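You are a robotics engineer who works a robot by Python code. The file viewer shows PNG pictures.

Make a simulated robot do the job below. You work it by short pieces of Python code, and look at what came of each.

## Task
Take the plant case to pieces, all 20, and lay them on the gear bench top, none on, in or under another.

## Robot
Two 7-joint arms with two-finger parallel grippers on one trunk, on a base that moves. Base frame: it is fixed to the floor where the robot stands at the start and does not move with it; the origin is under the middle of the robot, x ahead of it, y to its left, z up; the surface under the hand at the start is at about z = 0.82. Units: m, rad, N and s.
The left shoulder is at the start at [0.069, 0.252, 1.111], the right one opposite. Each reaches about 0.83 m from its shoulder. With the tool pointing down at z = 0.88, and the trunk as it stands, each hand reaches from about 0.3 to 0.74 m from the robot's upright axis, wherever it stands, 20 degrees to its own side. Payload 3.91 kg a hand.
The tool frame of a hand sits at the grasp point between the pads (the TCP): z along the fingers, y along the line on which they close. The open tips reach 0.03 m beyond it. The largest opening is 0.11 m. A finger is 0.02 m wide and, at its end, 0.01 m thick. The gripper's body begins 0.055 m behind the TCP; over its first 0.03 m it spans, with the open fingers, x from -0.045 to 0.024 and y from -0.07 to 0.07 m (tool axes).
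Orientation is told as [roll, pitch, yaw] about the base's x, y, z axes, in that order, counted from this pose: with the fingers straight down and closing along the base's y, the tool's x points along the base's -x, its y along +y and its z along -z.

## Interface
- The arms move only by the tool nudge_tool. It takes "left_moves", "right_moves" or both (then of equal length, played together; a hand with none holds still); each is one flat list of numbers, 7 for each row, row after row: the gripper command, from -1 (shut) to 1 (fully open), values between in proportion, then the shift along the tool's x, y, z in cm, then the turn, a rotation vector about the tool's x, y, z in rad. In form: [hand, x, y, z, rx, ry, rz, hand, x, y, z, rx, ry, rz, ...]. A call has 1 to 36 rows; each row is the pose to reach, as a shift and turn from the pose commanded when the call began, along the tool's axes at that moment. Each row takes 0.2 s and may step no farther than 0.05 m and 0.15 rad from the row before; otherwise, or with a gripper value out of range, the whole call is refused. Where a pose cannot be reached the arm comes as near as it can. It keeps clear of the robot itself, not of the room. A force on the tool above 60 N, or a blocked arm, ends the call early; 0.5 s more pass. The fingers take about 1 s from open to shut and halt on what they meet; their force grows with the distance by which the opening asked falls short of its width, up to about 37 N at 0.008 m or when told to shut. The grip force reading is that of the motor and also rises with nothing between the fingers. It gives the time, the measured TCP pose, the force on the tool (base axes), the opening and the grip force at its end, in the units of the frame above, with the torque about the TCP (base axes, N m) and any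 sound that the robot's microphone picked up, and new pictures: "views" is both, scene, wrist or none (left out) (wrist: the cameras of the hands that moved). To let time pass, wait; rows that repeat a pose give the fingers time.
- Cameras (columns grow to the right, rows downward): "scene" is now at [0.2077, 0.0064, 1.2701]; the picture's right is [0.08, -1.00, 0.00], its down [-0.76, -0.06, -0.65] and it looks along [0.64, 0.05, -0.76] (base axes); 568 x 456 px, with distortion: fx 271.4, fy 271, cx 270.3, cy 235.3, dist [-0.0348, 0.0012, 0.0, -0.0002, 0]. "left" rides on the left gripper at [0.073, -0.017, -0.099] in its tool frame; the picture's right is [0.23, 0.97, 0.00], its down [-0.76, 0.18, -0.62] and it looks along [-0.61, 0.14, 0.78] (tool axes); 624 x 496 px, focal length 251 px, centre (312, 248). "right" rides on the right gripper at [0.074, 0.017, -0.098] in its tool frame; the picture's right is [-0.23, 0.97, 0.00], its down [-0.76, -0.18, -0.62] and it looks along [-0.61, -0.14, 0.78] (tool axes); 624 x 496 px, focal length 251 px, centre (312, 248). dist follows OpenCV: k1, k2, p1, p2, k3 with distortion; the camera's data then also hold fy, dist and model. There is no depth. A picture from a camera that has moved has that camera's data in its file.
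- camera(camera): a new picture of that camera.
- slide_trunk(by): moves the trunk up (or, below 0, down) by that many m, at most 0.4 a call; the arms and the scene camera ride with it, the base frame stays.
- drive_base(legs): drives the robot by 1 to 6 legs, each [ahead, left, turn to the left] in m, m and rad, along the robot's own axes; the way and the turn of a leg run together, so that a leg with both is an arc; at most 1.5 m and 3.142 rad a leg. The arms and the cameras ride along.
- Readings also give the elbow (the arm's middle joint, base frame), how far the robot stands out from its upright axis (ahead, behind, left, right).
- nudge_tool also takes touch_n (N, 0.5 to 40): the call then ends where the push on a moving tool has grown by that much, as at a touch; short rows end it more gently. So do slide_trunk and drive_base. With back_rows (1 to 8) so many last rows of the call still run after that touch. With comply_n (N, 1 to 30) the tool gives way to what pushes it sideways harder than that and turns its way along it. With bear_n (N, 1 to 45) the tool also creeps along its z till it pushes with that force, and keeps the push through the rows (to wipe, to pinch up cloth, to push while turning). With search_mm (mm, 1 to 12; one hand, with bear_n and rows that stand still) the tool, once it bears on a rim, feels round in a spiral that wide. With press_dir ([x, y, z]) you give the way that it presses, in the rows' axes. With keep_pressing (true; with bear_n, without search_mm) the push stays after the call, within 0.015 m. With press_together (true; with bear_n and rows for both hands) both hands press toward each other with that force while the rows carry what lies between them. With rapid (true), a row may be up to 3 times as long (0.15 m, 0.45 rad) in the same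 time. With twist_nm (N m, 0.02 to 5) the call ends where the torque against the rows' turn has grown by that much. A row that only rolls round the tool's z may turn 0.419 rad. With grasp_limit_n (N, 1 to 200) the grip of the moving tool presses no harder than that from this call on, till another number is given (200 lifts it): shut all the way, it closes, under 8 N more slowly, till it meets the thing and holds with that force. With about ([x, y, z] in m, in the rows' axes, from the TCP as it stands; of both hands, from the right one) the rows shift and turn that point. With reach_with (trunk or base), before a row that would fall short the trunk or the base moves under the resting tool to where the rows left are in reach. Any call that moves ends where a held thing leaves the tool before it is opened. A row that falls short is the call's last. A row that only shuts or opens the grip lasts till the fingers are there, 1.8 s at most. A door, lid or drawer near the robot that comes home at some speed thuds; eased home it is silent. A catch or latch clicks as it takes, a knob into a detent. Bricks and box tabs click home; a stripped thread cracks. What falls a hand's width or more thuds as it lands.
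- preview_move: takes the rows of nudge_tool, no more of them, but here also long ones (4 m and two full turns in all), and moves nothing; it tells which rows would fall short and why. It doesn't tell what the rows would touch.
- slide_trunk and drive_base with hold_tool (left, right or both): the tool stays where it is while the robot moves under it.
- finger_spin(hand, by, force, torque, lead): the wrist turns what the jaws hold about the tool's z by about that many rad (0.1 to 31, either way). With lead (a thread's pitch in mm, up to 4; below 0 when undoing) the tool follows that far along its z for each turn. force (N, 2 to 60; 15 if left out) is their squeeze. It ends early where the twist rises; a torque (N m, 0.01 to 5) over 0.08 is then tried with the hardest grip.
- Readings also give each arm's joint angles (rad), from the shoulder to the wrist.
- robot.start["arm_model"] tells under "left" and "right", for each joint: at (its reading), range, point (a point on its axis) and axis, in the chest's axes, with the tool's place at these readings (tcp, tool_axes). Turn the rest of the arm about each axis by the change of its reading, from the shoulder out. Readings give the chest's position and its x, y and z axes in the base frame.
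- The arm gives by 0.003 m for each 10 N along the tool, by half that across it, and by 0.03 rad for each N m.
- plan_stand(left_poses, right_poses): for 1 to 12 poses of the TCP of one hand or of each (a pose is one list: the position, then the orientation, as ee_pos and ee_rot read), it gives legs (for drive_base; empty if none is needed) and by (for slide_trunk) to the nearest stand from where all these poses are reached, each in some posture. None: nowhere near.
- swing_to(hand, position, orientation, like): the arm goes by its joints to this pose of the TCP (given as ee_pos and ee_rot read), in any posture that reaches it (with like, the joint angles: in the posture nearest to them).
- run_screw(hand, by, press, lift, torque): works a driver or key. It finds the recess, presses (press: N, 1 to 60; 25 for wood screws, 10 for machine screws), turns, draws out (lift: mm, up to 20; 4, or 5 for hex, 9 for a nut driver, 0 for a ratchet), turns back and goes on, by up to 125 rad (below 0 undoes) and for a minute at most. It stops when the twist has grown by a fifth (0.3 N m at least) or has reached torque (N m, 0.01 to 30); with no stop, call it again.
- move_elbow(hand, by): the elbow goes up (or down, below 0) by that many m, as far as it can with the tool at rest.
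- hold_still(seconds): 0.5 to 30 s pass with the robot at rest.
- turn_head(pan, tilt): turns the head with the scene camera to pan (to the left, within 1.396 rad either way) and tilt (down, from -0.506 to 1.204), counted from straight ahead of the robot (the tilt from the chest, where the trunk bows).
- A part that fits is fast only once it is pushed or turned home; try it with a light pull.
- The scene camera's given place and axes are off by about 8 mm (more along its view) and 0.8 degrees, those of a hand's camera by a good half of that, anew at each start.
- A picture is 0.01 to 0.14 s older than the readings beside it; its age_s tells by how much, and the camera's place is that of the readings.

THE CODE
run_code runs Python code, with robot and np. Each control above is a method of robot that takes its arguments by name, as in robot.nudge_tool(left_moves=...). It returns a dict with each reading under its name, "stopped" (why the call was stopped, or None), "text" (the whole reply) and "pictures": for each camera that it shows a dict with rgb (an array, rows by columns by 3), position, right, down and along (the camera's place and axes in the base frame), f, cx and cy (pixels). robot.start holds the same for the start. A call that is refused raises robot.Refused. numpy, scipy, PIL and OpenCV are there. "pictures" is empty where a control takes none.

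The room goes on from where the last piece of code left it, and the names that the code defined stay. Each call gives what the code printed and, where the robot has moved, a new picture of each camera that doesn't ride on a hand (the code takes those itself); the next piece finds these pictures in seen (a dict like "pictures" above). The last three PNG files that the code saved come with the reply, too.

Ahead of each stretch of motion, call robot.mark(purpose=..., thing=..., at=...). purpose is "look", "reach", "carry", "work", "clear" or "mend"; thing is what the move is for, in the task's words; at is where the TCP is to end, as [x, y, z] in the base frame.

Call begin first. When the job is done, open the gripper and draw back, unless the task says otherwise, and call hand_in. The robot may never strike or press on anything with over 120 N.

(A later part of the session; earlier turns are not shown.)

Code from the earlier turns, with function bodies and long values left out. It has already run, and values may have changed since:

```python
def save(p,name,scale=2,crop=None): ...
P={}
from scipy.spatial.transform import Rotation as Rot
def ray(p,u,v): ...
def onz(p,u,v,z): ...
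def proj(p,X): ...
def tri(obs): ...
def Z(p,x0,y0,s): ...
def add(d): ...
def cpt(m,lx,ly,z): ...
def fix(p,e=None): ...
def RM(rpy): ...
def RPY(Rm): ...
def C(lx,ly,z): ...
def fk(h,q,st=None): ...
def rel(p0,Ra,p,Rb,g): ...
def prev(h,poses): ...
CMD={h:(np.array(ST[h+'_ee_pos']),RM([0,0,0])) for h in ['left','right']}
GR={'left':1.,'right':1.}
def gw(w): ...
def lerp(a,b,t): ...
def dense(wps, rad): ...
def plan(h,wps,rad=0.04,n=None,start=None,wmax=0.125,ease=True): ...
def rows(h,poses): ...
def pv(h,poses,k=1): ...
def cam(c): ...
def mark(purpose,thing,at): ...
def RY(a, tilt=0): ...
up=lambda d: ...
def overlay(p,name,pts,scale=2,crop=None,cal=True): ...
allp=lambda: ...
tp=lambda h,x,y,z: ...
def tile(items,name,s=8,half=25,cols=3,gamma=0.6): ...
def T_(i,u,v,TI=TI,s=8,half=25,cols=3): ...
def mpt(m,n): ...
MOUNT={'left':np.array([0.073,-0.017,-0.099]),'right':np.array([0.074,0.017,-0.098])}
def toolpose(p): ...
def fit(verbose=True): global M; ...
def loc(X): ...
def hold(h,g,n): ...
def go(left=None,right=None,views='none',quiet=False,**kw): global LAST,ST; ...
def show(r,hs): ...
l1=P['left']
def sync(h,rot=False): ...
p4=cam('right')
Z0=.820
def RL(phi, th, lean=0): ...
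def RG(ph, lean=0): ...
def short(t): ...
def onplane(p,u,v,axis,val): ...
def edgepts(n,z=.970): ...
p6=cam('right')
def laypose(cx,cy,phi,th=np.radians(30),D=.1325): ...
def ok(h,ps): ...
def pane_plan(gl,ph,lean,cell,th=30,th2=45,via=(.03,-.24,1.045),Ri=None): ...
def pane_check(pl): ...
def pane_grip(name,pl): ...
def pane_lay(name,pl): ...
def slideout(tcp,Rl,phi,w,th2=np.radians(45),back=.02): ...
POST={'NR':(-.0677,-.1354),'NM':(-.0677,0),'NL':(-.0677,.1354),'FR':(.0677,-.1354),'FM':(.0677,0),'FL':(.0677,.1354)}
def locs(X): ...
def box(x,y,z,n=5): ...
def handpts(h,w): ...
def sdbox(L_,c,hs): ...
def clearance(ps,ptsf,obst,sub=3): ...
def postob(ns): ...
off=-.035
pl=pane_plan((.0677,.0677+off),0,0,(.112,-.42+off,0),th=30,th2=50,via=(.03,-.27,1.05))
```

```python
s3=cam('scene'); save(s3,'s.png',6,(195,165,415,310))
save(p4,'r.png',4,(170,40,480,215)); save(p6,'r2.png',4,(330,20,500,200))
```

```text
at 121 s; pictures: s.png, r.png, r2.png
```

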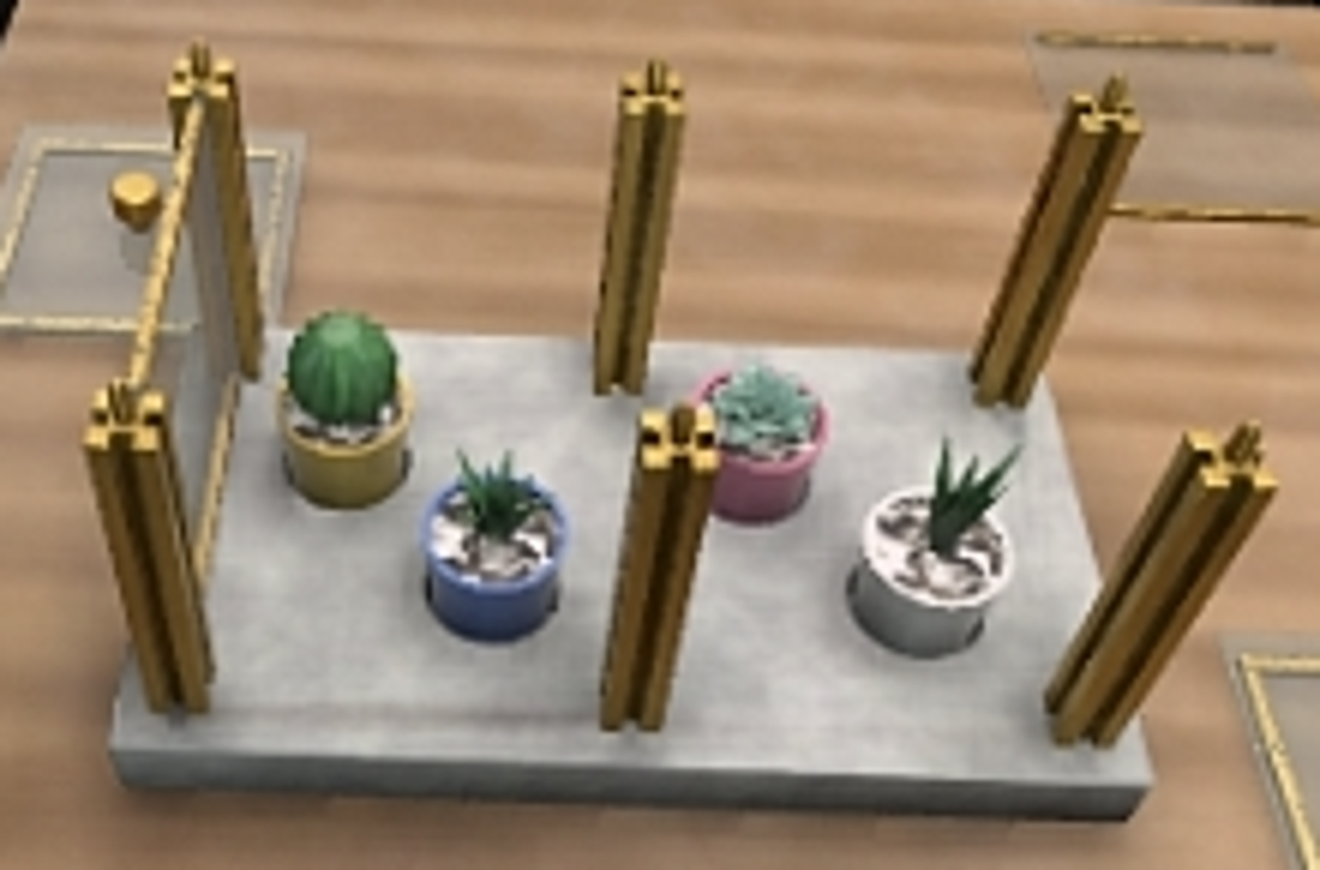

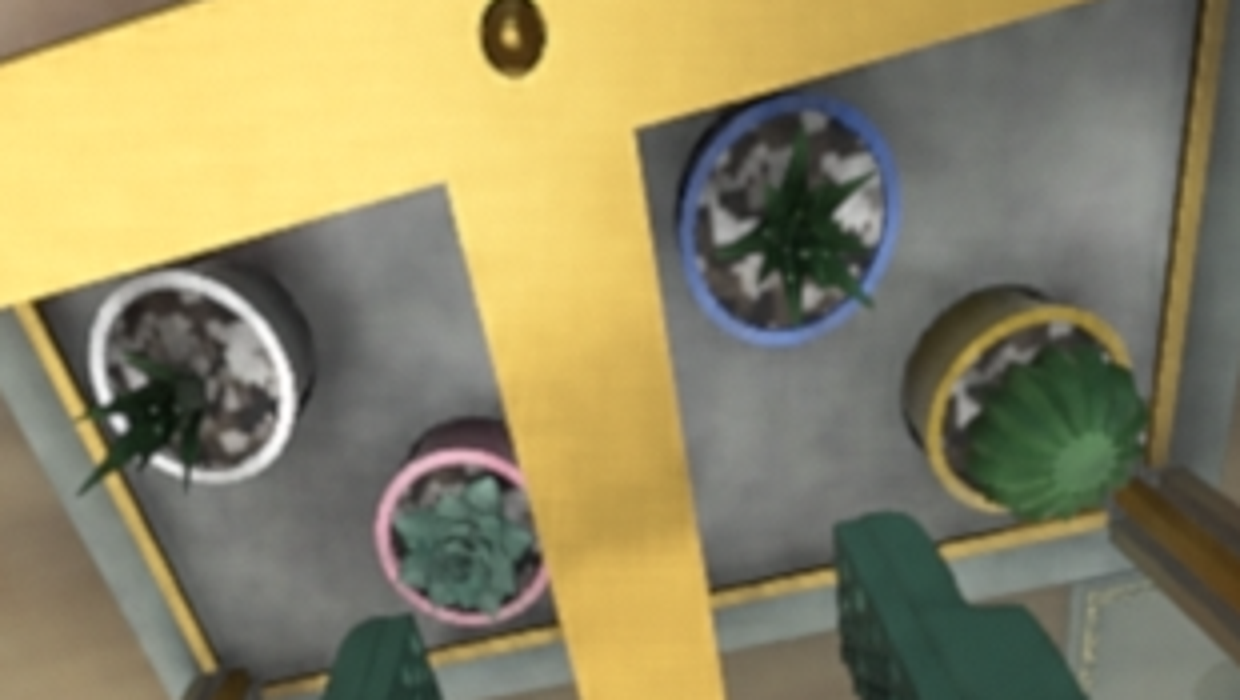

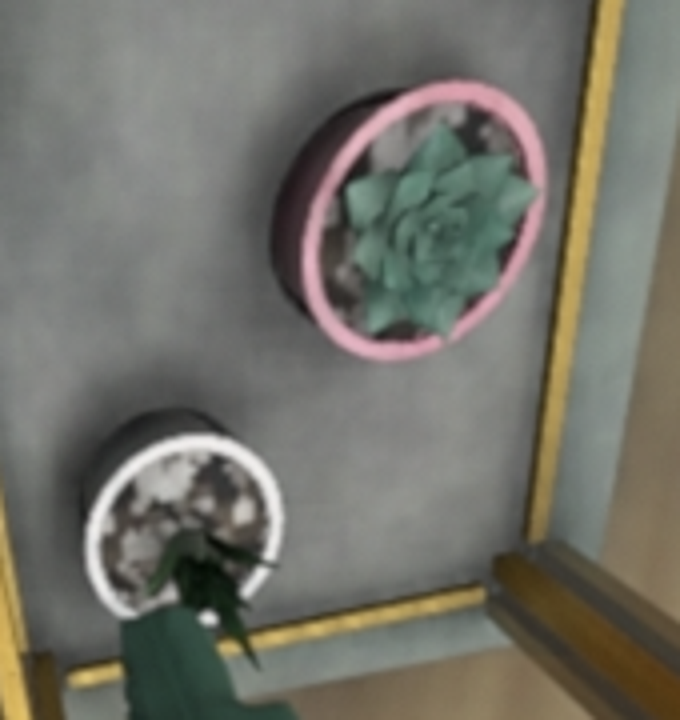

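```python
S3=Z(fix(s3),195,165,6); A=Z(fix(p4),170,40,4); B=Z(fix(p6),330,20,4); D=Z(fix(l1),0,0,2.3)
POT={}
for n,o in dict(white=[S3(939,546),A(193,377),B(184,531)],blue=[S3(496,527),A(790,221),D(744,250)],pink=[S3(759,413),A(466,537),B(425,222),D(545,47)],yellow=[S3(345,403),A(1034,412),D(681,390)]).items():
    X,res=tri(o); POT[n]=X; print(n,loc(X),res)
print('dia',np.linalg.norm(onz(*B(86,545),POT['white'][2])-onz(*B(284,520),POT['white'][2])))
print('tips',loc(tri([S3(1022,442),A(78,495),B(260,672)])[0]),loc(tri([S3(342,325),A(1085,460)])[0]))
print('posts',[np.round(onplane(*S3(*uv),2,.972),4) for uv in [(122,420),(678,438),(1232,460),(200,80),(653,95),(1107,112)]])
def RP(phi,th,camup):
    z=np.array([np.cos(th)*np.cos(phi),np.cos(th)*np.sin(phi),-np.sin(th)]); x=camup*np.array([np.sin(th)*np.cos(phi),np.sin(th)*np.sin(phi),np.cos(th)])
    return Rot.from_euler('z',M['yaw']).as_matrix()@np.c_[x,np.cross(z,x),z]
def pv2(l,r_):
    def sub(ps,n):
        idx=np.round(np.linspace(0,len(ps)-1,n)).astype(int); return [ps[i] for i in idx]
    N=max(len(l),len(r_)); l=l+[l[-1]]*(N-len(l)); r_=r_+[r_[-1]]*(N-len(r_)); n=min(N,36)
    return robot.preview_move(left_moves=rows('left',sub(l,n)),right_moves=rows('right',sub(r_,n)))['text']
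Rpl=RP(-np.pi/2,np.radians(40),1)
lp=plan('left',[(C(-.0677,.30,1.03),Rpl,gw(.045))])
for gl,ph,lean in [((0,.1354),-np.pi/2,0),((-.03,.1354),-np.pi/2,0),((0,.1354),np.pi/2,0),((-.03,.1354),np.pi/2,0),((.0,.1354),-np.pi/2,.3),((.0,.1354),np.pi/2,-.3),((.02,.1354),-np.pi/2,.5)]:
    pl=pane_plan(gl,ph,lean,(.112,-.27,0),th=30,th2=50,via=(0,-.27,1.05))
    print(gl,round(ph,2),lean,pv2(lp,pl['reach']+pl['carry'][:11])[:330])
```

```text
white [-0.0254 -0.0917  0.8753] [array([-0.6,  0.1]), array([0.2, 1.8]), array([-1.4,  1. ])]
blue [-0.0255  0.0424  0.877 ] [array([0. , 0.2]), array([-0.7,  2.5]), array([1.5, 0.5])]
pink [ 0.0237 -0.0421  0.8783] [array([0.2, 0.1]), array([-0.5,  1.9]), array([-2.1,  1.9]), array([1.4, 3.6])]
yellow [0.0242 0.0925 0.8756] [array([0.1, 0.1]), array([-2.1,  1.1]), array([1. , 1.5])]
dia 0.045655467616201005
tips [-0.0176 -0.1083  0.9165] [0.0214 0.0912 0.9147]
posts [array([-0.0682,  0.1361,  0.972 ]), array([-0.0678,  0.0003,  0.972 ]), array([-0.0687, -0.1348,  0.972 ]), array([0.0665, 0.1356, 0.972 ]), array([0.066 , 0.0005, 0.972 ]), array([ 0.0656, -0.1347,  0.972 ])]
(0, 0.1354) -1.57 0 right hand would fall short: row 25, 26, 27, 28, 29 (row 25: the arm would meet the robot's body; short by 0.008 m and 0.0 rad; another posture of the arm reaches the last pose; with reach_with the robot looks for a place from which the rows are in reach)
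(-0.03, 0.1354) -1.57 0 right hand would fall short: row 29, 30 (row 29: the arm would meet the robot's body; short by 0.008 m and 0.0 rad; another posture of the arm reaches the last pose; with reach_with the robot looks for a place from which the rows are in reach)
(0, 0.1354) 1.57 0 right hand would fall short: row 25, 26, 27, 28, 29 (row 25: the arm would meet the robot's body; short by 0.008 m and 0.0 rad; another posture of the arm reaches the last pose; with reach_with the robot looks for a place from which the rows are in reach)
(-0.03, 0.1354) 1.57 0 right hand would fall short: row 29, 30 (row 29: the arm would meet the robot's body; short by 0.008 m and 0.0 rad; another posture of the arm reaches the last pose; with reach_with the robot looks for a place from which the rows are in reach)
(0.0, 0.1354) -1.57 0.3 every row is in reach
(0.0, 0.1354) 1.57 -0.3 every row is in reach
(0.02, 0.1354) -1.57 0.5 every row is in reach
at 121 s; pictures: scene
```

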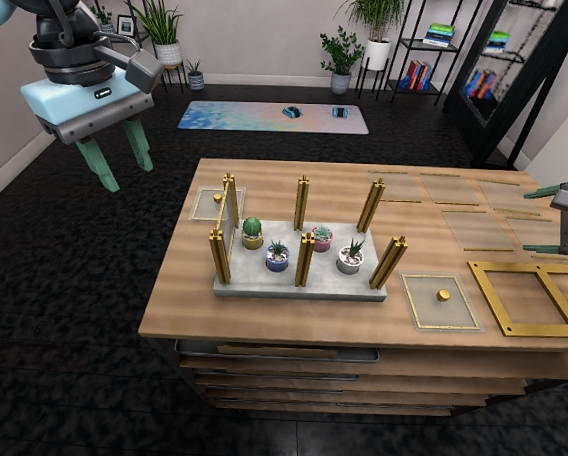

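```python
def leaned(ps,lean):
    Ry_=Rot.from_euler('y',lean).as_matrix(); a=np.array([0,0,.025])
    return [(p+Rm@a-Rm@Ry_@a,Rm@Ry_,g) for p,Rm,g in ps]
lean=.3; ph=-np.pi/2
pl=pane_plan((-.005,.1354),ph,0,(.112,-.277,0),th=30,th2=50,via=(0,-.27,1.05))
print('pane clearance',clearance(pl['carry'][9:],lambda w:box((.005-.062,.005+.062),(-.002,.002),(.005,.1325),12),postob(POST)))
w=pl['w']-.003
pl['lay']=[(p,Rm,gw(w*f)) for (p,Rm,_),f in zip(pl['lay'],(.16,.33,.55,.77,.93,1))]; pl['so']=[(p,Rm,gw(w)) for p,Rm,_ in pl['so']]
for k_ in ('carry','lay','so'): pl[k_]=leaned(pl[k_],lean)
g,Rg,_=leaned([(pl['g'],pl['Rg'],0)],lean)[0]; pl['g'],pl['Rg']=g,Rg; pl['tcp']=pl['carry'][-1][0]; pl['e']=pl['so'][-1][0]
pl['reach']=plan('right',[(C(0,-.27,1.05),RL(ph*.3,np.radians(72)),gw(.035)),(g+up(.08),Rg,gw(.03)),(g+up(.03),None,None,.03),(g,None,gw(.025),.018)],rad=[.05,.03,0])
print(pv2(lp,pl['reach']+pl['carry'][:11])[:300]); print(pv2(lp,pl['reach'][::2]+pl['carry']+pl['so'])[:300])
OB=postob(POST); OB['base']=((0,0,.83),(.087,.156,.013)); OB['knobR']=((-.08,-.26,.83),(.01,.01,.016)); OB['knobL']=((.162,.189,.83),(.01,.01,.016)); OB['bench']=((.09,-.2,.72),(.255,.48,.10))
for n,X in POT.items(): OB[n]=(tuple(loc(X)[:2])+(.88,),(.023,.023,.038))
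print(clearance([CMD['right']+(GR['right'],)]+pl['reach']+pl['carry']+pl['lay']+pl['so'],lambda w:handpts('right',w),OB))
print(max(np.linalg.norm(a[0]-b[0]) for a,b in zip(pl['carry'][:-1],pl['carry'][1:])))
GZ=.93
def post_poses(n,phi,al,camup,cell,phi2):
    Rg=RP(phi,al,camup); G=C(*POST[n],GZ); Rl=RP(phi2,np.pi/2-al,-camup); Gl=C(cell[0],cell[1],Z0+.0105)
    return G-Rg[:,2]*.03,Rg,Gl-Rl[:,2]*.03,Rl
for n,cell in [('NL',(-.06,.243)),('FL',(-.06,.193))]:
  for al in (30,40):
    g_,Rg_,t_,Rl_=post_poses(n,-np.pi/2,np.radians(al),1,cell,0)
    ps=plan('left',[(C(-.0677,.30,1.03),Rpl),(g_-Rg_[:,2]*.05,Rg_),(g_,),(g_+up(.04),),(t_+up(.15),Rl_),(t_,)])
    print(n,al,pv('left',ps)[:200])
```

```text
pane clearance {'NM': (0.015, 2), 'FR': (0.017, 6), 'FM': (0.018, 3), 'NR': (0.029, 4)}
every row is in reach
every row is in reach
{'bench': (0.003, 57), 'yellow': (0.027, 20), 'NL': (0.028, 20), 'knobR': (0.041, 55)}
0.04005150034153167
NL 30 every row is in reach
NL 40 every row is in reach
FL 30 every row is in reach
FL 40 every row is in reach
at 121 s; pictures: scene
```

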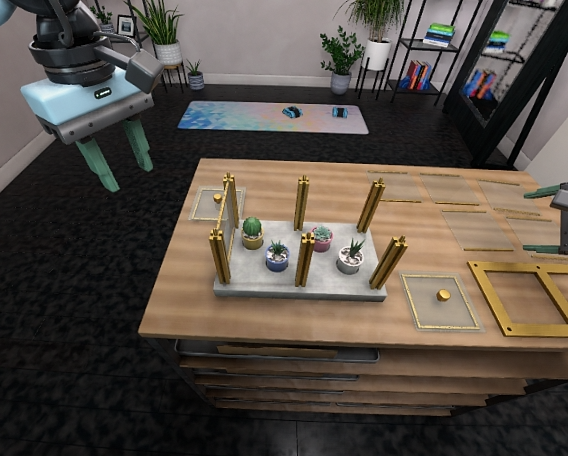

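```python
name='left end glass pane'
mark('reach',name,pl['g'])
r=go(left=lp,right=pl['reach']+[(pl['g'],pl['Rg'],-1)],grasp_limit_n=25)
if not r['bad'] and 0.002<r['right_width']<0.006 and np.hypot(*r['right_ft_force'][:2])<5: print(pane_lay(name,pl))
```

```text
left loc [-0.0679  0.3009  1.0347] err mm [-0.2  0.8  4.7] erot [ 0.002 -0.001  0.001] F [0.1, -0.9, 0.1] T [0.02, -0.01, 0.02] w 0.0448 gf 0.0 q [ 2.04  1.31 -1.43  1.91 -0.81  1.17 -1.03]
right loc [-0.0122  0.1326  0.9759] err mm [ 0.3 -2.8  1.5] erot [ 0.    -0.    -0.004] F [0.0, 0.9, 1.2] T [0.04, 0.03, 0.01] w 0.0032 gf 23.9 q [ 2.43 -0.14 -1.92  1.35 -1.42  1.23  1.4 ]
  t 126.8 stopped: - []
right loc [ 0.0603 -0.2855  0.886 ] err mm [-0.4 -1.2 -2.2] erot [ 0.002  0.006 -0.003] F [-0.8, -0.8, -0.3] T [0.02, 0.04, 0.0] w 0.0032 gf 24.4 q [ 1.81  1.14 -1.69  1.83 -2.73  0.36 -0.3 ]
  t 132.9 stopped: - []
right loc [ 0.0604 -0.2854  0.8864] err mm [-0.3 -1.1 -1.8] erot [ 0.002  0.006 -0.003] F [-0.6, 0.1, -0.1] T [0.01, 0.02, 0.01] w 0.0887 gf 0.1 q [ 1.81  1.14 -1.7   1.83 -2.73  0.37 -0.31]
  t 135.5 stopped: - []
right loc [ 0.0366 -0.2833  0.9258] err mm [-0.9 -0.3  0.3] erot [-0.002  0.002 -0.003] F [-0.5, -0.3, 0.4] T [0.0, -0.03, 0.0] w 0.0887 gf 0.1 q [ 2.29  1.1  -2.06  1.85 -1.82  0.56 -0.83]
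  t 137.8 stopped: - []
True
at 138 s; pictures: scene, r.png
```

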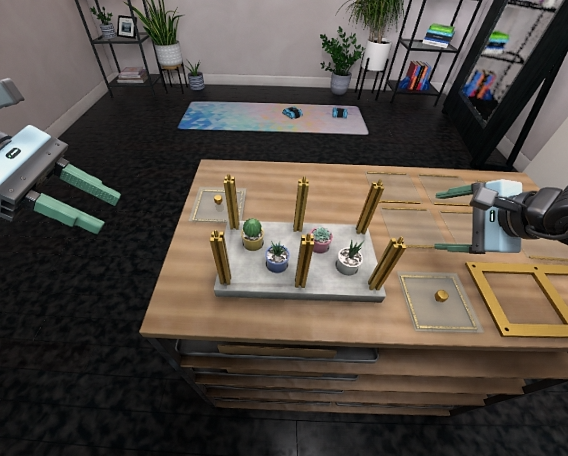

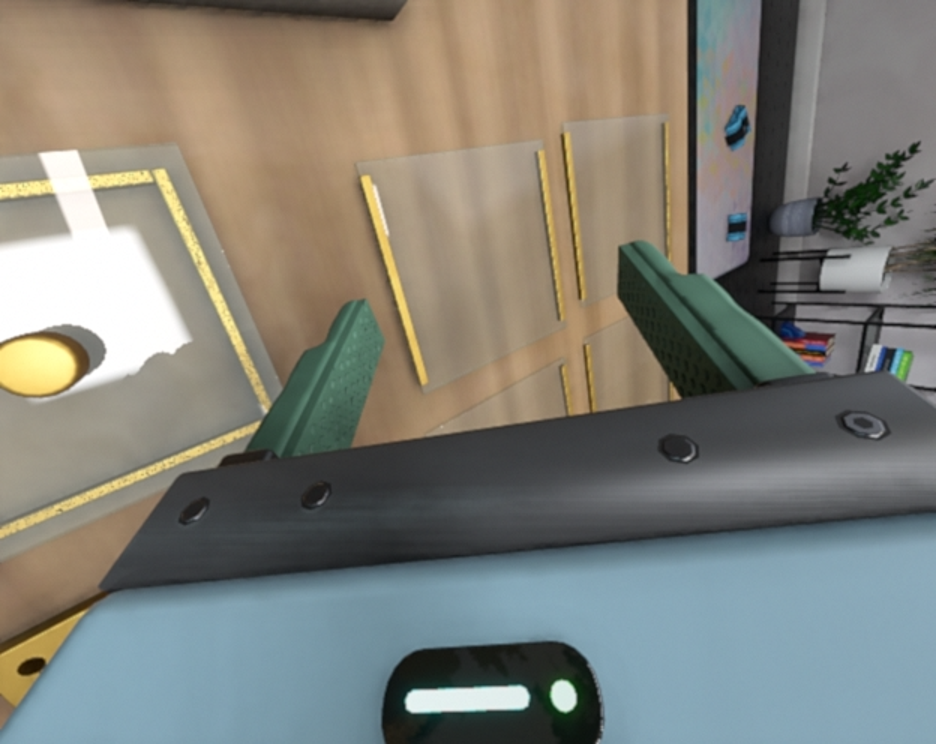

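```python
def post_plan(h,n,phi,al,camup,cell,phi2,pre=[],hi=.11,GZ_=None,start=None):
    gz=GZ_ or GZ
    Rg=RP(phi,al,camup); G=C(*POST[n],gz); Rl=RP(phi2,np.pi/2-al,-camup); Gl=C(cell[0],cell[1],Z0+.0105)
    g=G-Rg[:,2]*.03; t=Gl-Rl[:,2]*.03
    reach=plan(h,pre+[(g-Rg[:,2]*.06,Rg,gw(.045)),(g,None,gw(.04),.018)],rad=[.04]*len(pre)+[.02],start=start)
    return dict(h=h,n=n,g=g,Rg=Rg,t=t,Rl=Rl,reach=reach,gz=gz,al=al,camup=camup)
def postpts(pp):
    G=C(*POST[pp['n']],0); L_=box((-.01,.01),(-.01,.01),(.823,.982),2); L_=np.vstack([box((-.01,.01),(-.01,.01),(z,z),2)[::2] for z in np.linspace(.845,.972,10)]+[[[0,0,.823],[0,0,.982]]])
    W=np.array([C(POST[pp['n']][0]+a,POST[pp['n']][1]+b,c) for a,b,c in L_]); return (W-pp['g'])@pp['Rg']
def post_carry(pp,mid):
    h=pp['h']; g,t=pp['g'],pp['t']
    return plan(h,[(g+up(.024),None,None,.01),(g+up(.045),None,None,.02)]+mid+[(t+up(.06),pp['Rl']),(t+up(.015),None,None,.02),(t+up(.002),None,None,.008)],rad=[0,.012]+[.04]*len(mid)+[.02,0],start=(g,pp['Rg'],-1))
def obs(excl):
    return {k:v for k,v in OB.items() if k not in excl}
gone=[]
for camup in (1,-1):
  for al in (35,45):
    pp=post_plan('right','FR',np.pi/2,np.radians(al),camup,(.22,-.165),0)
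    ca=post_carry(pp,[])
    print(camup,al,len(pp['reach']),len(ca),pv('right',pp['reach']+ca)[:170])
    print('   hand',clearance([CMD['right']+(GR['right'],)]+pp['reach']+[(p,Rm,gw(.02)) for p,Rm,_ in ca],lambda w:handpts('right',w),obs(['FR'])),'post',clearance(ca[4:],lambda w:postpts(pp),obs(['FR'])))
for n,ly in [('NR',-.115),('FM',-.065),('NM',-.015)]:
  for camup in (1,):
   for al in (35,45):
    pp=post_plan('right',n,np.pi/2,np.radians(al),camup,(.22,ly),0,pre=[(C(0,-.25,1.02),RP(np.pi/2,np.radians(al),camup))])
    ca=post_carry(pp,[])
    print(n,camup,al,len(pp['reach']),len(ca),pv('right',pp['reach']+ca)[:170])
```

```text
1 35 12 24 every row is in reach
   hand {'bench': (0.006, 36), 'base': (0.025, 36), 'white': (0.045, 12), 'pink': (0.059, 32)} post {'bench': (0.002, 19), 'base': (0.018, 1), 'pink': (0.075, 1), 'white': (0.081, 1)}
1 45 11 24 every row is in reach
   hand {'base': (-0.002, 35), 'bench': (0.005, 35), 'white': (0.034, 32), 'pink': (0.045, 29)} post {'bench': (0.002, 19), 'base': (0.018, 1), 'pink': (0.076, 1), 'white': (0.081, 1)}
-1 35 26 24 right hand would fall short: row 10, 11, 12, 13, 14, 15, 16, 17, 18, 19, 20, 21, 22, 23, 24 (row 10: joint 7 at its end (1 is at the shoulder); short by 0.008 m and 0.209
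   hand {'bench': (0.006, 50), 'white': (0.045, 26), 'base': (0.058, 50), 'pink': (0.067, 26)} post {'bench': (0.002, 19), 'base': (0.018, 1), 'pink': (0.075, 1), 'white': (0.081, 1)}
-1 45 26 24 right hand would fall short: row 10, 11, 12, 13, 14, 15, 16, 17, 18, 19, 20, 21, 22, 23, 24 (row 10: joint 7 at its end (1 is at the shoulder); short by 0.007 m and 0.157
   hand {'bench': (0.005, 50), 'base': (0.042, 50), 'white': (0.045, 26), 'NR': (0.051, 50)} post {'bench': (0.002, 19), 'base': (0.018, 1), 'pink': (0.076, 1), 'white': (0.081, 1)}
NR 1 35 14 25 every row is in reach
NR 1 45 13 25 every row is in reach
FM 1 35 16 24 every row is in reach
FM 1 45 16 24 every row is in reach
NM 1 35 16 25 every row is in reach
NM 1 45 16 25 every row is in reach
at 138 s; pictures: scene
```

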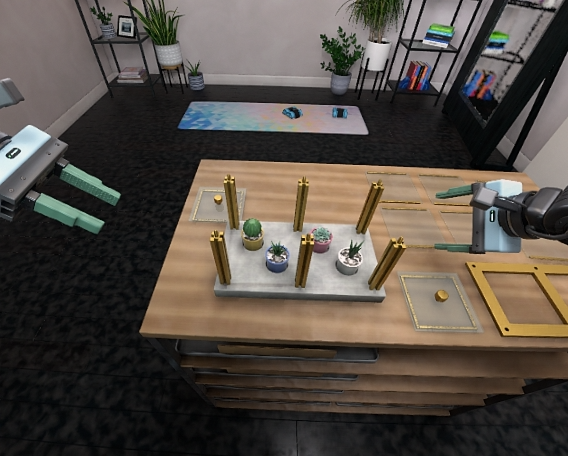

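```python
al=np.radians(35); gone=[]; st=None
Rpre=RP(np.pi/2,al,1)
for n,cell in [('FR',(.225,-.165)),('NR',(.225,-.115)),('FM',(.225,-.065)),('NM',(.225,-.015))]:
    pre=[] if st is None else [(st[0]+[-.03,-.03,.08],None,gw(.04)),(C(POST[n][0]+.03,POST[n][1]-.1,1.02),Rpre)]
    pp=post_plan('right',n,np.pi/2,al,1,cell,0,pre=pre,start=st)
    mid=[(C(.14,min(POST[n][1],cell[1])-.04,1.02),lerp((pp['g'],pp['Rg'],0),(pp['t'],pp['Rl'],0),.55)[1])] if n[0]=='N' else []
    ca=post_carry(pp,mid); gone.append(n)
    print(n,len(pp['reach']),len(ca))
    print('   reach',clearance(pp['reach'],lambda w:handpts('right',w),obs(gone+['bench'])))
    print('   hand',clearance([(p,Rm,gw(.02)) for p,Rm,_ in ca],lambda w:handpts('right',w),obs(gone+['bench'])),'\n   post',clearance(ca[4:],lambda w:postpts(pp),obs(gone+['bench'])))
    st=(pp['t']-pp['Rl'][:,2]*.04,pp['Rl'],gw(.032))
```

```text
FR 12 24
   reach {'white': (0.045, 11), 'pink': (0.067, 11), 'base': (0.078, 11), 'knobR': (0.079, 1)}
   hand {'base': (0.025, 23), 'white': (0.05, 21), 'pink': (0.061, 23), 'NR': (0.082, 1)} 
   post {'base': (0.018, 1), 'pink': (0.075, 1), 'white': (0.081, 1), 'FM': (0.111, 3)}
NR 24 25
   reach {'white': (0.023, 23), 'pink': (0.072, 1), 'base': (0.078, 23), 'knobR': (0.098, 23)}
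   hand {'pink': (0.011, 24), 'base': (0.025, 24), 'white': (0.028, 1), 'FM': (0.059, 22)} 
   post {'white': (0.02, 1), 'base': (0.028, 1), 'pink': (0.072, 1), 'knobR': (0.108, 1)}
FM 24 24
   reach {'pink': (0.011, 23), 'white': (0.026, 23), 'blue': (0.045, 23), 'yellow': (0.066, 23)}
   hand {'pink': (-0.0, 23), 'base': (0.025, 23), 'white': (0.034, 1), 'blue': (0.056, 1)} 
   post {'base': (0.018, 1), 'pink': (0.033, 1), 'yellow': (0.078, 1), 'blue': (0.082, 1)}
NM 24 25
   reach {'pink': (0.009, 1), 'blue': (0.022, 23), 'white': (0.024, 23), 'yellow': (0.076, 23)}
   hand {'pink': (-0.0, 24), 'base': (0.025, 24), 'blue': (0.027, 1), 'white': (0.032, 1)} 
   post {'pink': (-0.017, 3), 'blue': (0.022, 1), 'base': (0.028, 1), 'white': (0.03, 2)}
at 138 s; pictures: none, as the robot has not moved
```

```python
OB['pink']=(OB['pink'][0][:2]+(.87,),(.023,.023,.028))
al=np.radians(27); GZ=.945; gone=[]; st=None
Rpre=RP(np.pi/2,al,1)
def right_post(n,cell,st):
    pre=[] if st is None else [(st[0]+[-.03,-.03,.07],None,gw(.04)),(C(POST[n][0]+(.03 if n[0]=='F' else .06),POST[n][1]-.12,1.01),Rpre)]
    pp=post_plan('right',n,np.pi/2,al,1,cell,0,pre=pre,start=st)
    Ri=lambda f:lerp((pp['g'],pp['Rg'],0),(pp['t'],pp['Rl'],0),f)[1]
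    if n[0]=='N': mid=[(pp['g']+[.02,0,.11],Ri(.15)),(C(.13,cell[1],1.04),Ri(.65))]
    else: mid=[(C(.15,cell[1]-.01,1.0),Ri(.5))]
    pp['carry']=post_carry(pp,mid); return pp
for n,cell in [('FR',(.21,-.165)),('NR',(.21,-.115)),('FM',(.21,-.065)),('NM',(.21,-.015))]:
    pp=right_post(n,cell,st); ca=pp['carry']; gone.append(n)
    print(n,len(pp['reach']),len(ca),pv('right',pp['reach'][-4:]+ca)[:200])
    print('   reach',clearance(pp['reach'],lambda w:handpts('right',w),obs(gone+['bench'])))
    print('   hand',clearance([(p,Rm,gw(.02)) for p,Rm,_ in ca],lambda w:handpts('right',w),obs(gone)),'\n   post',clearance(ca[4:],lambda w:postpts(pp),obs(gone+['bench'])))
    st=(pp['t']-pp['Rl'][:,2]*.04,pp['Rl'],gw(.032))
```

```text
FR 13 25 every row is in reach
   reach {'white': (0.049, 12), 'knobR': (0.078, 1), 'NR': (0.081, 1), 'pink': (0.083, 12)}
   hand {'bench': (0.007, 24), 'base': (0.046, 24), 'white': (0.049, 24), 'pink': (0.062, 23)} 
   post {'base': (0.025, 1), 'pink': (0.082, 1), 'white': (0.084, 1), 'FM': (0.118, 1)}
NR 24 25 every row is in reach
   reach {'white': (0.03, 23), 'pink': (0.089, 1), 'base': (0.093, 23), 'knobR': (0.099, 23)}
   hand {'bench': (0.007, 24), 'pink': (0.016, 24), 'white': (0.035, 1), 'base': (0.046, 24)} 
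   post {'white': (0.022, 1), 'base': (0.06, 1), 'pink': (0.084, 1), 'FM': (0.087, 10)}
FM 23 25 every row is in reach
   reach {'white': (0.027, 22), 'pink': (0.041, 22), 'blue': (0.049, 22), 'yellow': (0.073, 22)}
   hand {'bench': (0.007, 24), 'pink': (0.012, 24), 'white': (0.035, 1), 'base': (0.046, 24)} 
   post {'base': (0.025, 1), 'pink': (0.036, 1), 'yellow': (0.084, 1), 'blue': (0.086, 1)}
NM 24 25 every row is in reach
   reach {'white': (0.025, 23), 'blue': (0.029, 23), 'pink': (0.052, 1), 'yellow': (0.082, 23)}
   hand {'bench': (0.007, 24), 'pink': (0.012, 24), 'white': (0.034, 1), 'blue': (0.035, 1)} 
   post {'blue': (0.021, 1), 'pink': (0.029, 2), 'white': (0.041, 3), 'base': (0.06, 1)}
at 138 s; pictures: scene
```

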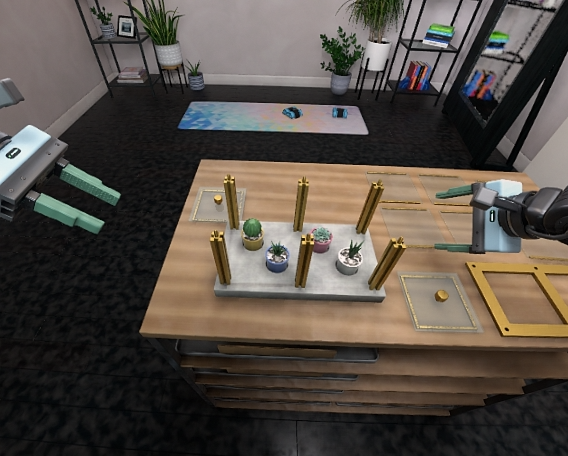

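```python
def post_plan(h,n,phi,al,camup,cell,phi2,pre=[],GZ_=None,start=None):
    gz=GZ_ or GZ
    Rg=RP(phi,al,camup); G=C(*POST[n],gz); Rl=RP(phi2,np.pi/2-al,-camup); Gl=C(cell[0],cell[1],Z0+.0105)
    g=G-Rg[:,2]*.028; t=Gl-Rl[:,2]*.028
    reach=plan(h,pre+[(g-Rg[:,2]*.06,Rg,gw(.045)),(g,None,gw(.04),.018)],rad=[.04]*len(pre)+[.02],start=start)
    return dict(h=h,n=n,g=g,Rg=Rg,t=t,Rl=Rl,reach=reach,gz=gz,al=al,camup=camup)
NAMES={'NR':'near right post','NM':'near middle post','NL':'near left post','FR':'far right post','FM':'far middle post','FL':'far left post'}
pp=right_post('FR',(.21,-.165),None)
assert ok('right',pp['reach']+pp['carry'])
mark('reach',NAMES['FR'],pp['g'])
r=go(right=pp['reach']+[(pp['g'],pp['Rg'],-1)],grasp_limit_n=30)
if not r['bad'] and .015<r['right_width']<.024:
    mark('carry',NAMES['FR'],pp['t'])
    r=go(right=plan('right',[(pp['g']+up(.03),None,None,.005)],ease=False),touch_n=12)
pa=cam('right'); save(pa,'r.png',2); save(cam('scene'),'s.png',4,(270,130,520,320))
```

```text
right loc [ 0.0692 -0.1621  0.9569] err mm [ 1.6 -1.7 -0.8] erot [ 0.002  0.    -0.001] F [-0.4, -1.2, -0.2] T [-0.03, 0.0, 0.0] w 0.0174 gf 30.4 q [ 1.95  0.7  -1.65  1.11 -0.45  1.17 -1.56]
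  t 141.9 stopped: - []
right loc [ 0.0685 -0.1609  0.9863] err mm [ 0.9 -0.5 -1.4] erot [-0.001 -0.    -0.004] F [-0.6, -0.3, -0.7] T [-0.05, 0.02, -0.01] w 0.0174 gf 29.8 q [ 2.    0.71 -1.64  1.14 -0.46  1.19 -1.5 ]
  t 143.5 stopped: - ['heard: pop']
at 144 s; pictures: scene, r.png, s.png
```

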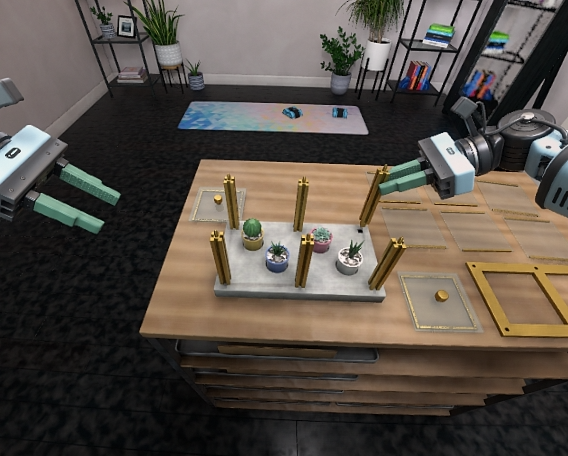

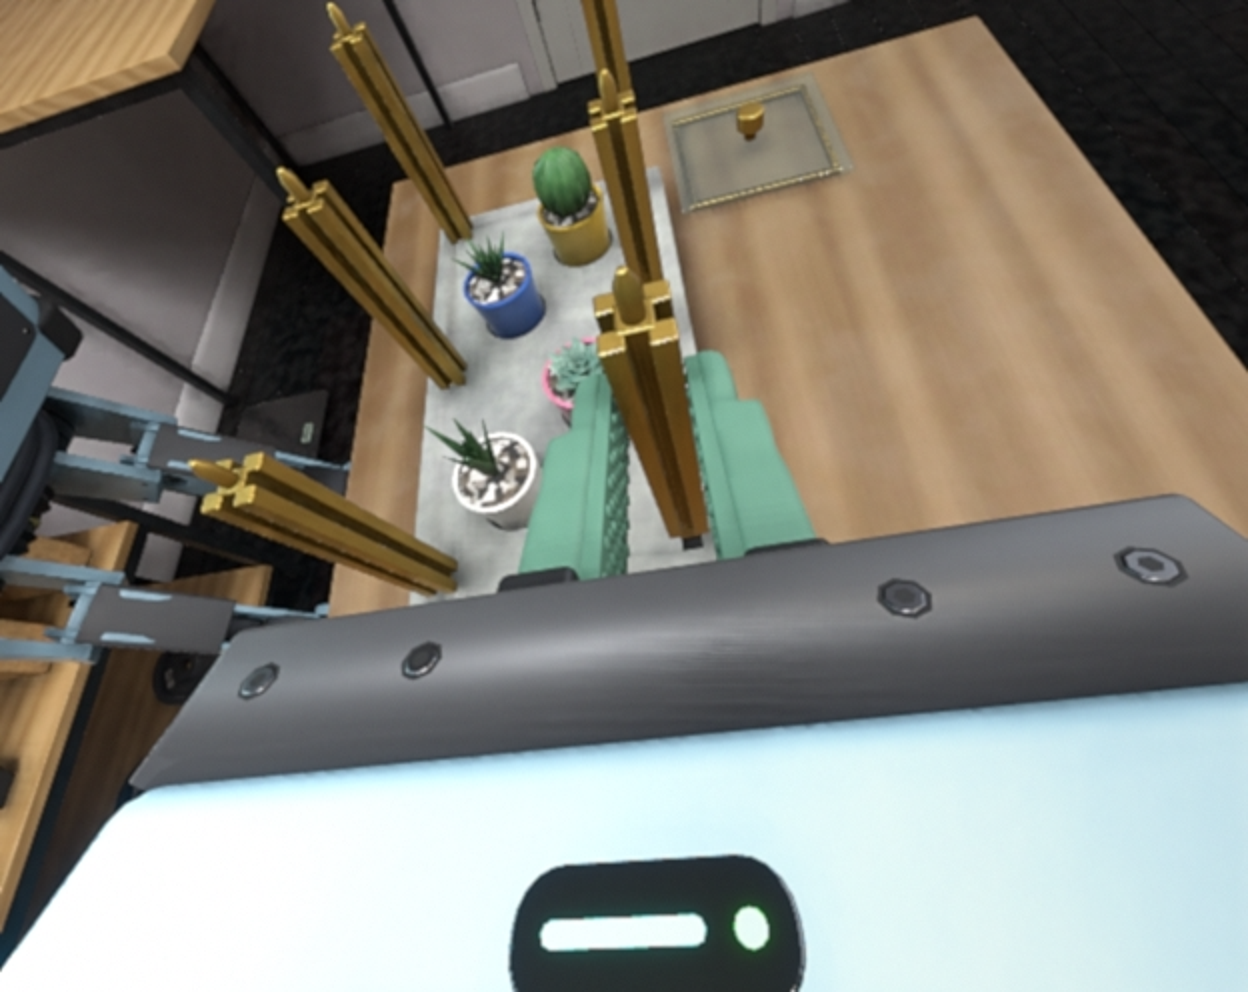

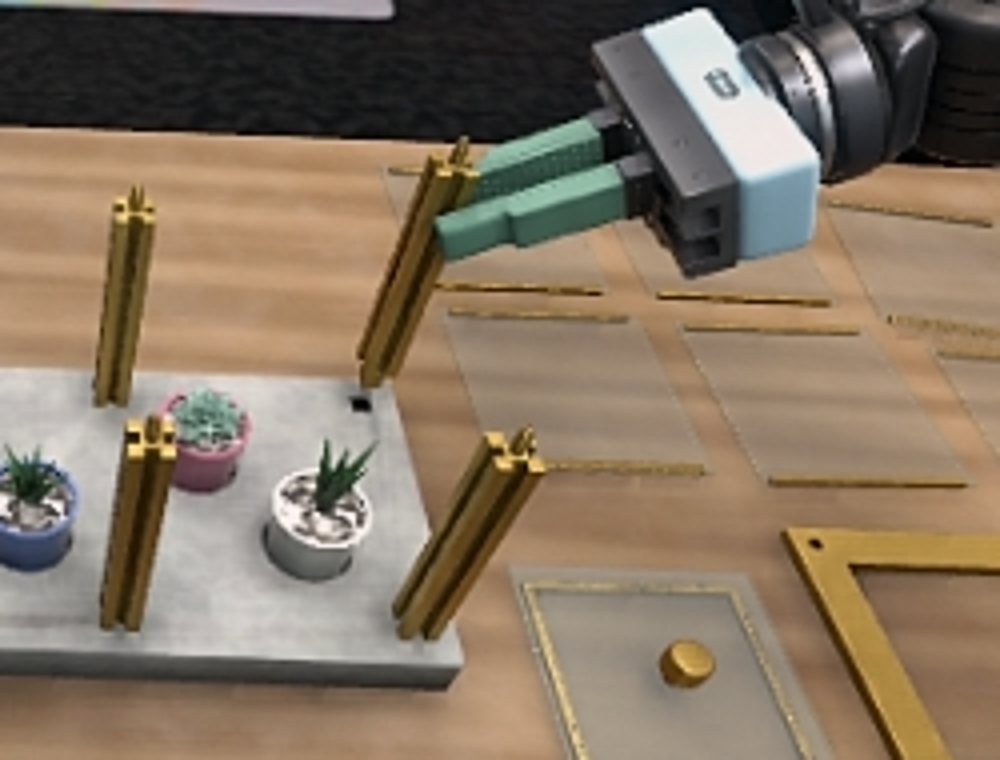

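```python
q=fix(P['scene']); x,y=POST['FR']
print([np.round((proj(q,C(x+a,y+b,z+.03))[0]-[270,130]+.5)*4) for a,b,z in [(-.01,.01,.843),(-.01,-.01,.843),(.01,.01,.843),(0,0,.972),(0,0,.983)]])
print([np.round((proj(fix(pa),C(x+a,y+b,z+.03))[0]+.5)*2) for a,b,z in [(-.01,-.01,.843),(.01,-.01,.843),(-.01,-.01,.972),(.01,-.01,.972)]])
Ri=lambda f:lerp((pp['g'],pp['Rg'],0),(pp['t'],pp['Rl'],0),f)[1]
t=pp['t']
ca=plan('right',[(pp['g']+up(.048),None,None,.02),(C(.15,-.175,1.0),Ri(.5)),(t+up(.06),pp['Rl']),(t+up(.015),None,None,.02),(t+up(.004),None,None,.008)],rad=[.012,.04,.02,0])
assert ok('right',ca)
mark('carry',NAMES['FR'],t)
r=go(right=ca)
if not r['bad']:
    r=go(right=plan('right',[(t-up(.005),None,None,.003)],ease=False),touch_n=2.5)
pa=cam('right'); save(pa,'r.png',2)
```

```text
[array([360., 383.]), array([399., 384.]), array([353., 355.]), array([456., 164.]), array([464., 142.])]
[array([668., 551.]), array([713., 544.]), array([591., 373.]), array([683., 354.])]
right loc [ 0.1979 -0.1657  0.858 ] err mm [ 0.6 -0.7 -1.4] erot [ 0.001  0.    -0.003] F [1.0, 0.0, -0.7] T [-0.02, 0.03, 0.01] w 0.0174 gf 30.0 q [ 2.12  0.24 -2.13  0.86 -1.45  0.8  -2.5 ]
  t 148.2 stopped: - []
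right loc [ 0.1987 -0.1663  0.8547] err mm [ 1.5 -1.2 -0. ] erot [ 0.001  0.    -0.003] F [0.1, 0.2, 0.4] T [0.04, 0.05, 0.04] w 0.0174 gf 29.9 q [ 2.11  0.24 -2.13  0.86 -1.45  0.8  -2.5 ]
  t 149.4 stopped: stopped in row 3 (right hand): the force on the tool changed by as much as was asked; the commanded pose now l []
at 149 s; pictures: scene, r.png
```

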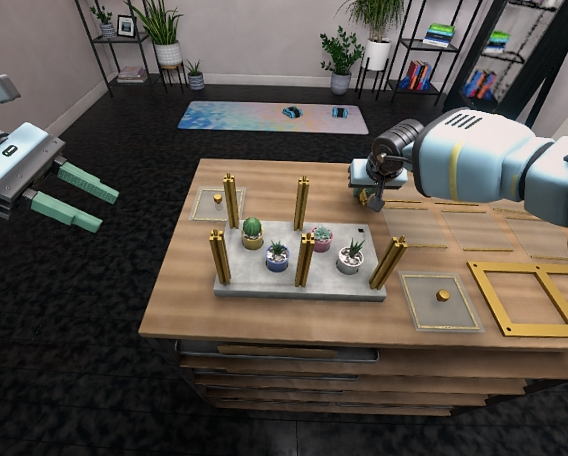

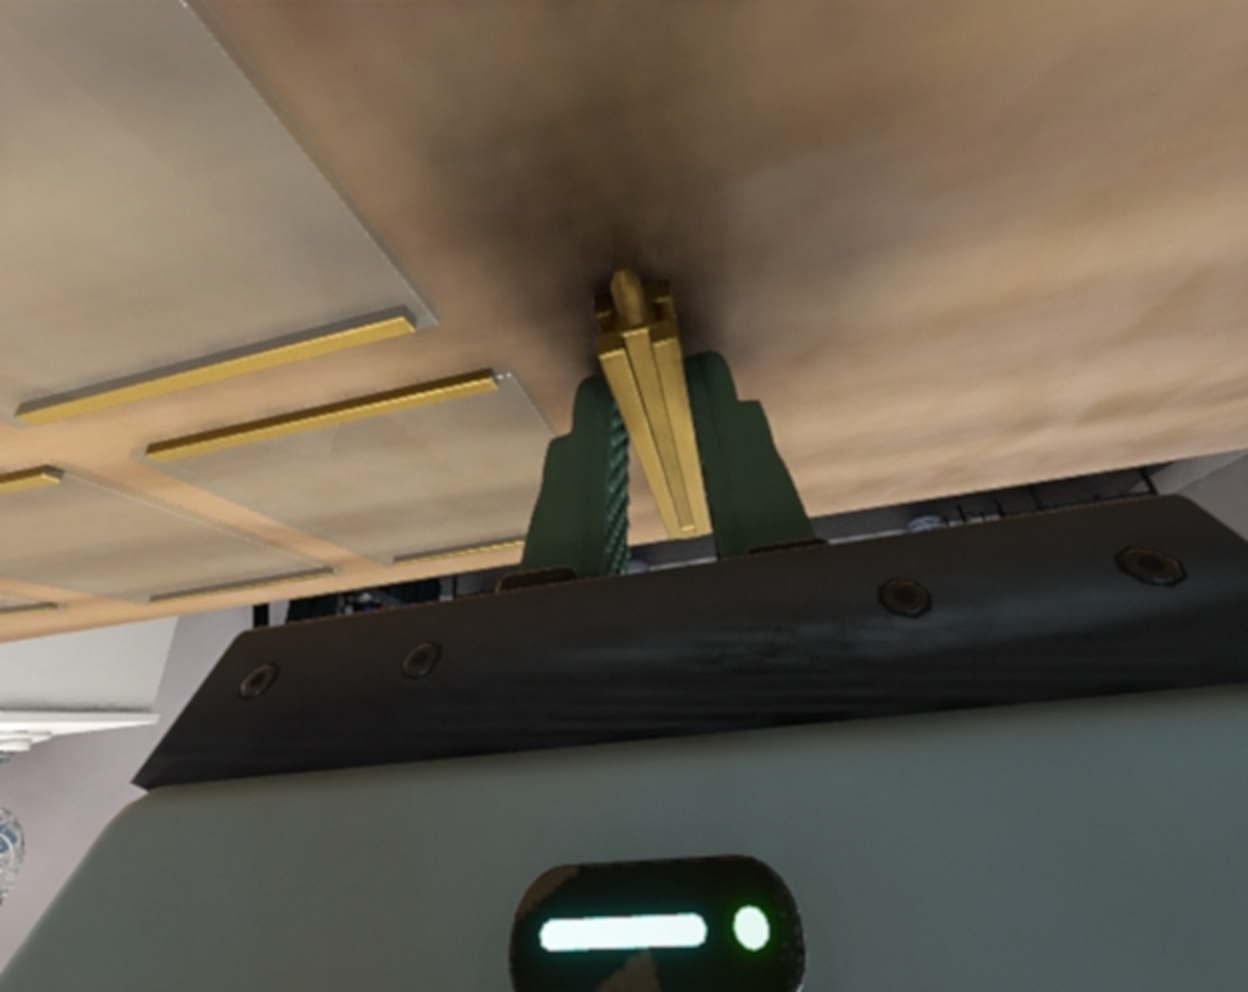

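```python
def release(h,name,w,lift=.04):
    c,Rm=CMD[h]; mark('clear',name,c+up(lift))
    return go(**{h:hold(h,gw(w),1)+plan(h,[(c+up(lift),None,None,.022)],start=(c,Rm,gw(w)))},quiet=True)
def post_carry(pp,mid):
    h=pp['h']; g,t=pp['g'],pp['t']
    return plan(h,[(g+up(.022),None,None,.007),(g+up(.048),None,None,.02)]+mid+[(t+up(.06),pp['Rl']),(t+up(.015),None,None,.02),(t+up(.004),None,None,.008)],rad=[0,.012]+[.04]*len(mid)+[.02,0],start=(g,pp['Rg'],-1))
def post_run(pp):
    h=pp['h']; name=NAMES[pp['n']]
    if not ok(h,pp['reach']+pp['carry']): return False
    mark('reach',name,pp['g'])
    r=go(**{h:pp['reach']+[(pp['g'],pp['Rg'],-1)]},grasp_limit_n=30)
    if r['bad'] or not .015<r[h+'_width']<.022 or np.linalg.norm(r[h+'_ft_force'])>7: return False
    mark('carry',name,pp['t'])
    r=go(**{h:pp['carry']})
    if r['bad'] or not .015<r[h+'_width']<.022: return False
    if r[h+'_ft_force'][2]<1.5:
        r=go(**{h:plan(h,[(pp['t']-up(.005),None,None,.003)],ease=False)},touch_n=2.5)
        if abs(r[h+'_ee_pos'][2]-pp['t'][2])>.005: return False
    save(cam(h),'h.png',1.3)
    return not release(h,name,.03)['bad']
release('right',NAMES['FR'],.03)
gone=['FR']
def cur(h): return CMD[h]+(GR[h],)
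def chk(pp):
    h=pp['h']; ex=gone+[pp['n']]
    a=clearance([cur(h)]+pp['reach'],lambda w:handpts(h,w),obs(ex+['bench'])); b=clearance([(p,Rm,gw(.02)) for p,Rm,_ in pp['carry']],lambda w:handpts(h,w),obs(ex+['bench'])); c=clearance(pp['carry'][5:],lambda w:postpts(pp),obs(ex+['bench']))
    print('reach',a,'\nhand',b,'\npost',c); return min(list(d.values())[0][0] for d in (a,b,c))>.008
pp=right_post('NR',(.21,-.115),cur('right'))
if chk(pp): print(post_run(pp))
```

```text
reach {'white': (0.028, 24), 'pink': (0.073, 1), 'base': (0.087, 1), 'knobR': (0.099, 24)} 
hand {'pink': (0.017, 25), 'white': (0.032, 1), 'base': (0.046, 25), 'FM': (0.057, 20)} 
post {'white': (0.022, 1), 'base': (0.06, 1), 'pink': (0.085, 1), 'FM': (0.088, 10)}
right loc [-0.0656 -0.1623  0.959 ] err mm [ 2.2 -1.9  1.3] erot [-0.002  0.001 -0.006] F [0.2, -0.3, -0.6] T [0.0, -0.05, -0.02] w 0.0173 gf 24.7 q [ 2.14  1.07 -1.92  1.8  -0.42  0.85 -1.52]
  t 157.0 stopped: - []
right loc [ 0.1981 -0.1164  0.8598] err mm [ 0.9 -1.3  0.4] erot [ 0.005  0.003 -0.001] F [-0.4, -0.1, -0.9] T [-0.01, 0.06, -0.01] w 0.0174 gf 30.7 q [ 2.12  0.13 -2.14  0.82 -1.44  0.82 -2.44]
  t 162.6 stopped: - ['heard: pop']
right loc [ 0.2    -0.1164  0.8539] err mm [ 2.8 -1.2 -0. ] erot [ 0.004  0.002 -0.005] F [0.9, -0.1, 0.2] T [0.02, -0.03, 0.01] w 0.0174 gf 31.0 q [ 2.1   0.13 -2.14  0.79 -1.44  0.82 -2.45]
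  t 163.9 stopped: stopped in row 3 (right hand): the force on the tool changed by as much as was asked; the commanded pose now l []
True
at 165 s; pictures: scene, h.png
```

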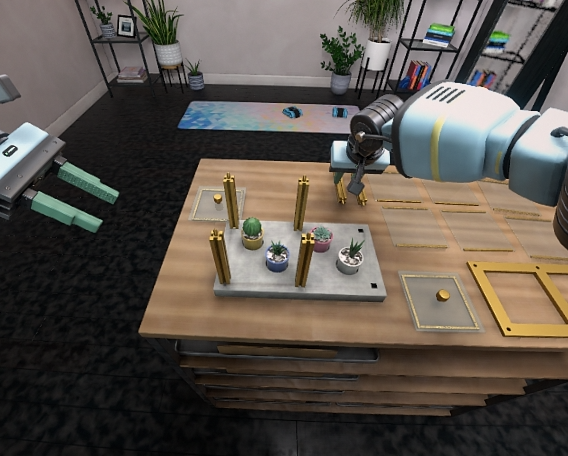

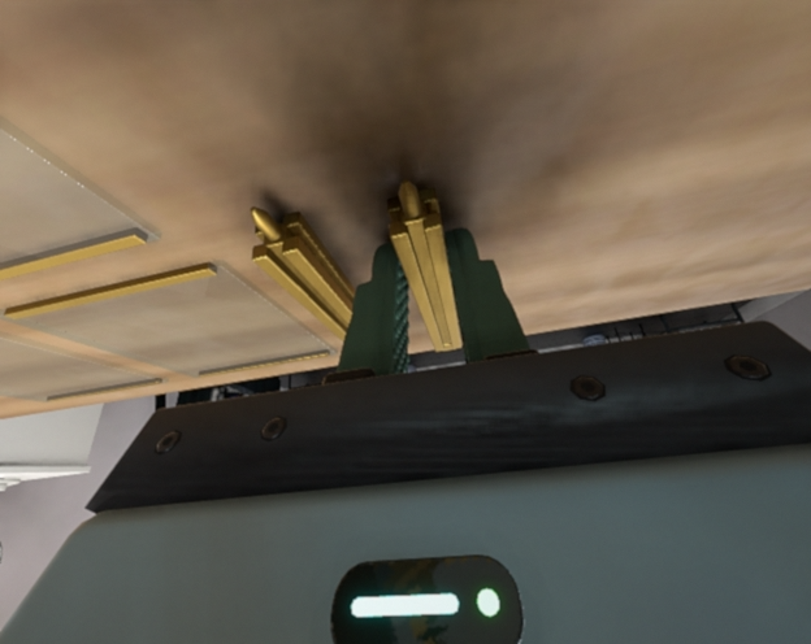

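```python
gone.append('NR')
pp=right_post('FM',(.21,-.065),cur('right'))
if chk(pp): print(post_run(pp))
```

```text
reach {'white': (0.027, 23), 'pink': (0.037, 1), 'blue': (0.048, 23), 'yellow': (0.071, 23)} 
hand {'pink': (0.013, 24), 'white': (0.032, 1), 'base': (0.046, 24), 'blue': (0.058, 1)} 
post {'base': (0.029, 1), 'pink': (0.038, 1), 'yellow': (0.088, 1), 'blue': (0.089, 1)}
right loc [ 0.069  -0.0281  0.9585] err mm [ 1.5 -3.1  0.8] erot [ 0.004  0.002 -0.   ] F [-0.2, -1.1, 0.8] T [0.04, 0.0, -0.01] w 0.0177 gf 29.3 q [ 2.02  0.51 -1.74  1.22 -0.41  0.91 -1.44]
  t 171.5 stopped: - []
right loc [ 0.1985 -0.0664  0.8606] err mm [ 1.3 -1.3  1.2] erot [ 0.    -0.001 -0.001] F [1.2, 0.9, -1.5] T [0.01, 0.05, 0.0] w 0.0177 gf 29.6 q [ 2.09  0.   -2.15  0.7  -1.41  0.85 -2.42]
  t 176.8 stopped: - ['heard: pop']
right loc [ 0.1989 -0.0658  0.8565] err mm [ 1.7 -0.7 -0. ] erot [ 0.002 -0.001 -0.001] F [0.1, 0.8, 0.2] T [0.02, 0.06, 0.03] w 0.0177 gf 28.8 q [ 2.08  0.   -2.15  0.7  -1.42  0.85 -2.42]
  t 178.1 stopped: stopped in row 3 (right hand): the force on the tool changed by as much as was asked; the commanded pose now l []
True
at 180 s; pictures: scene, h.png
```

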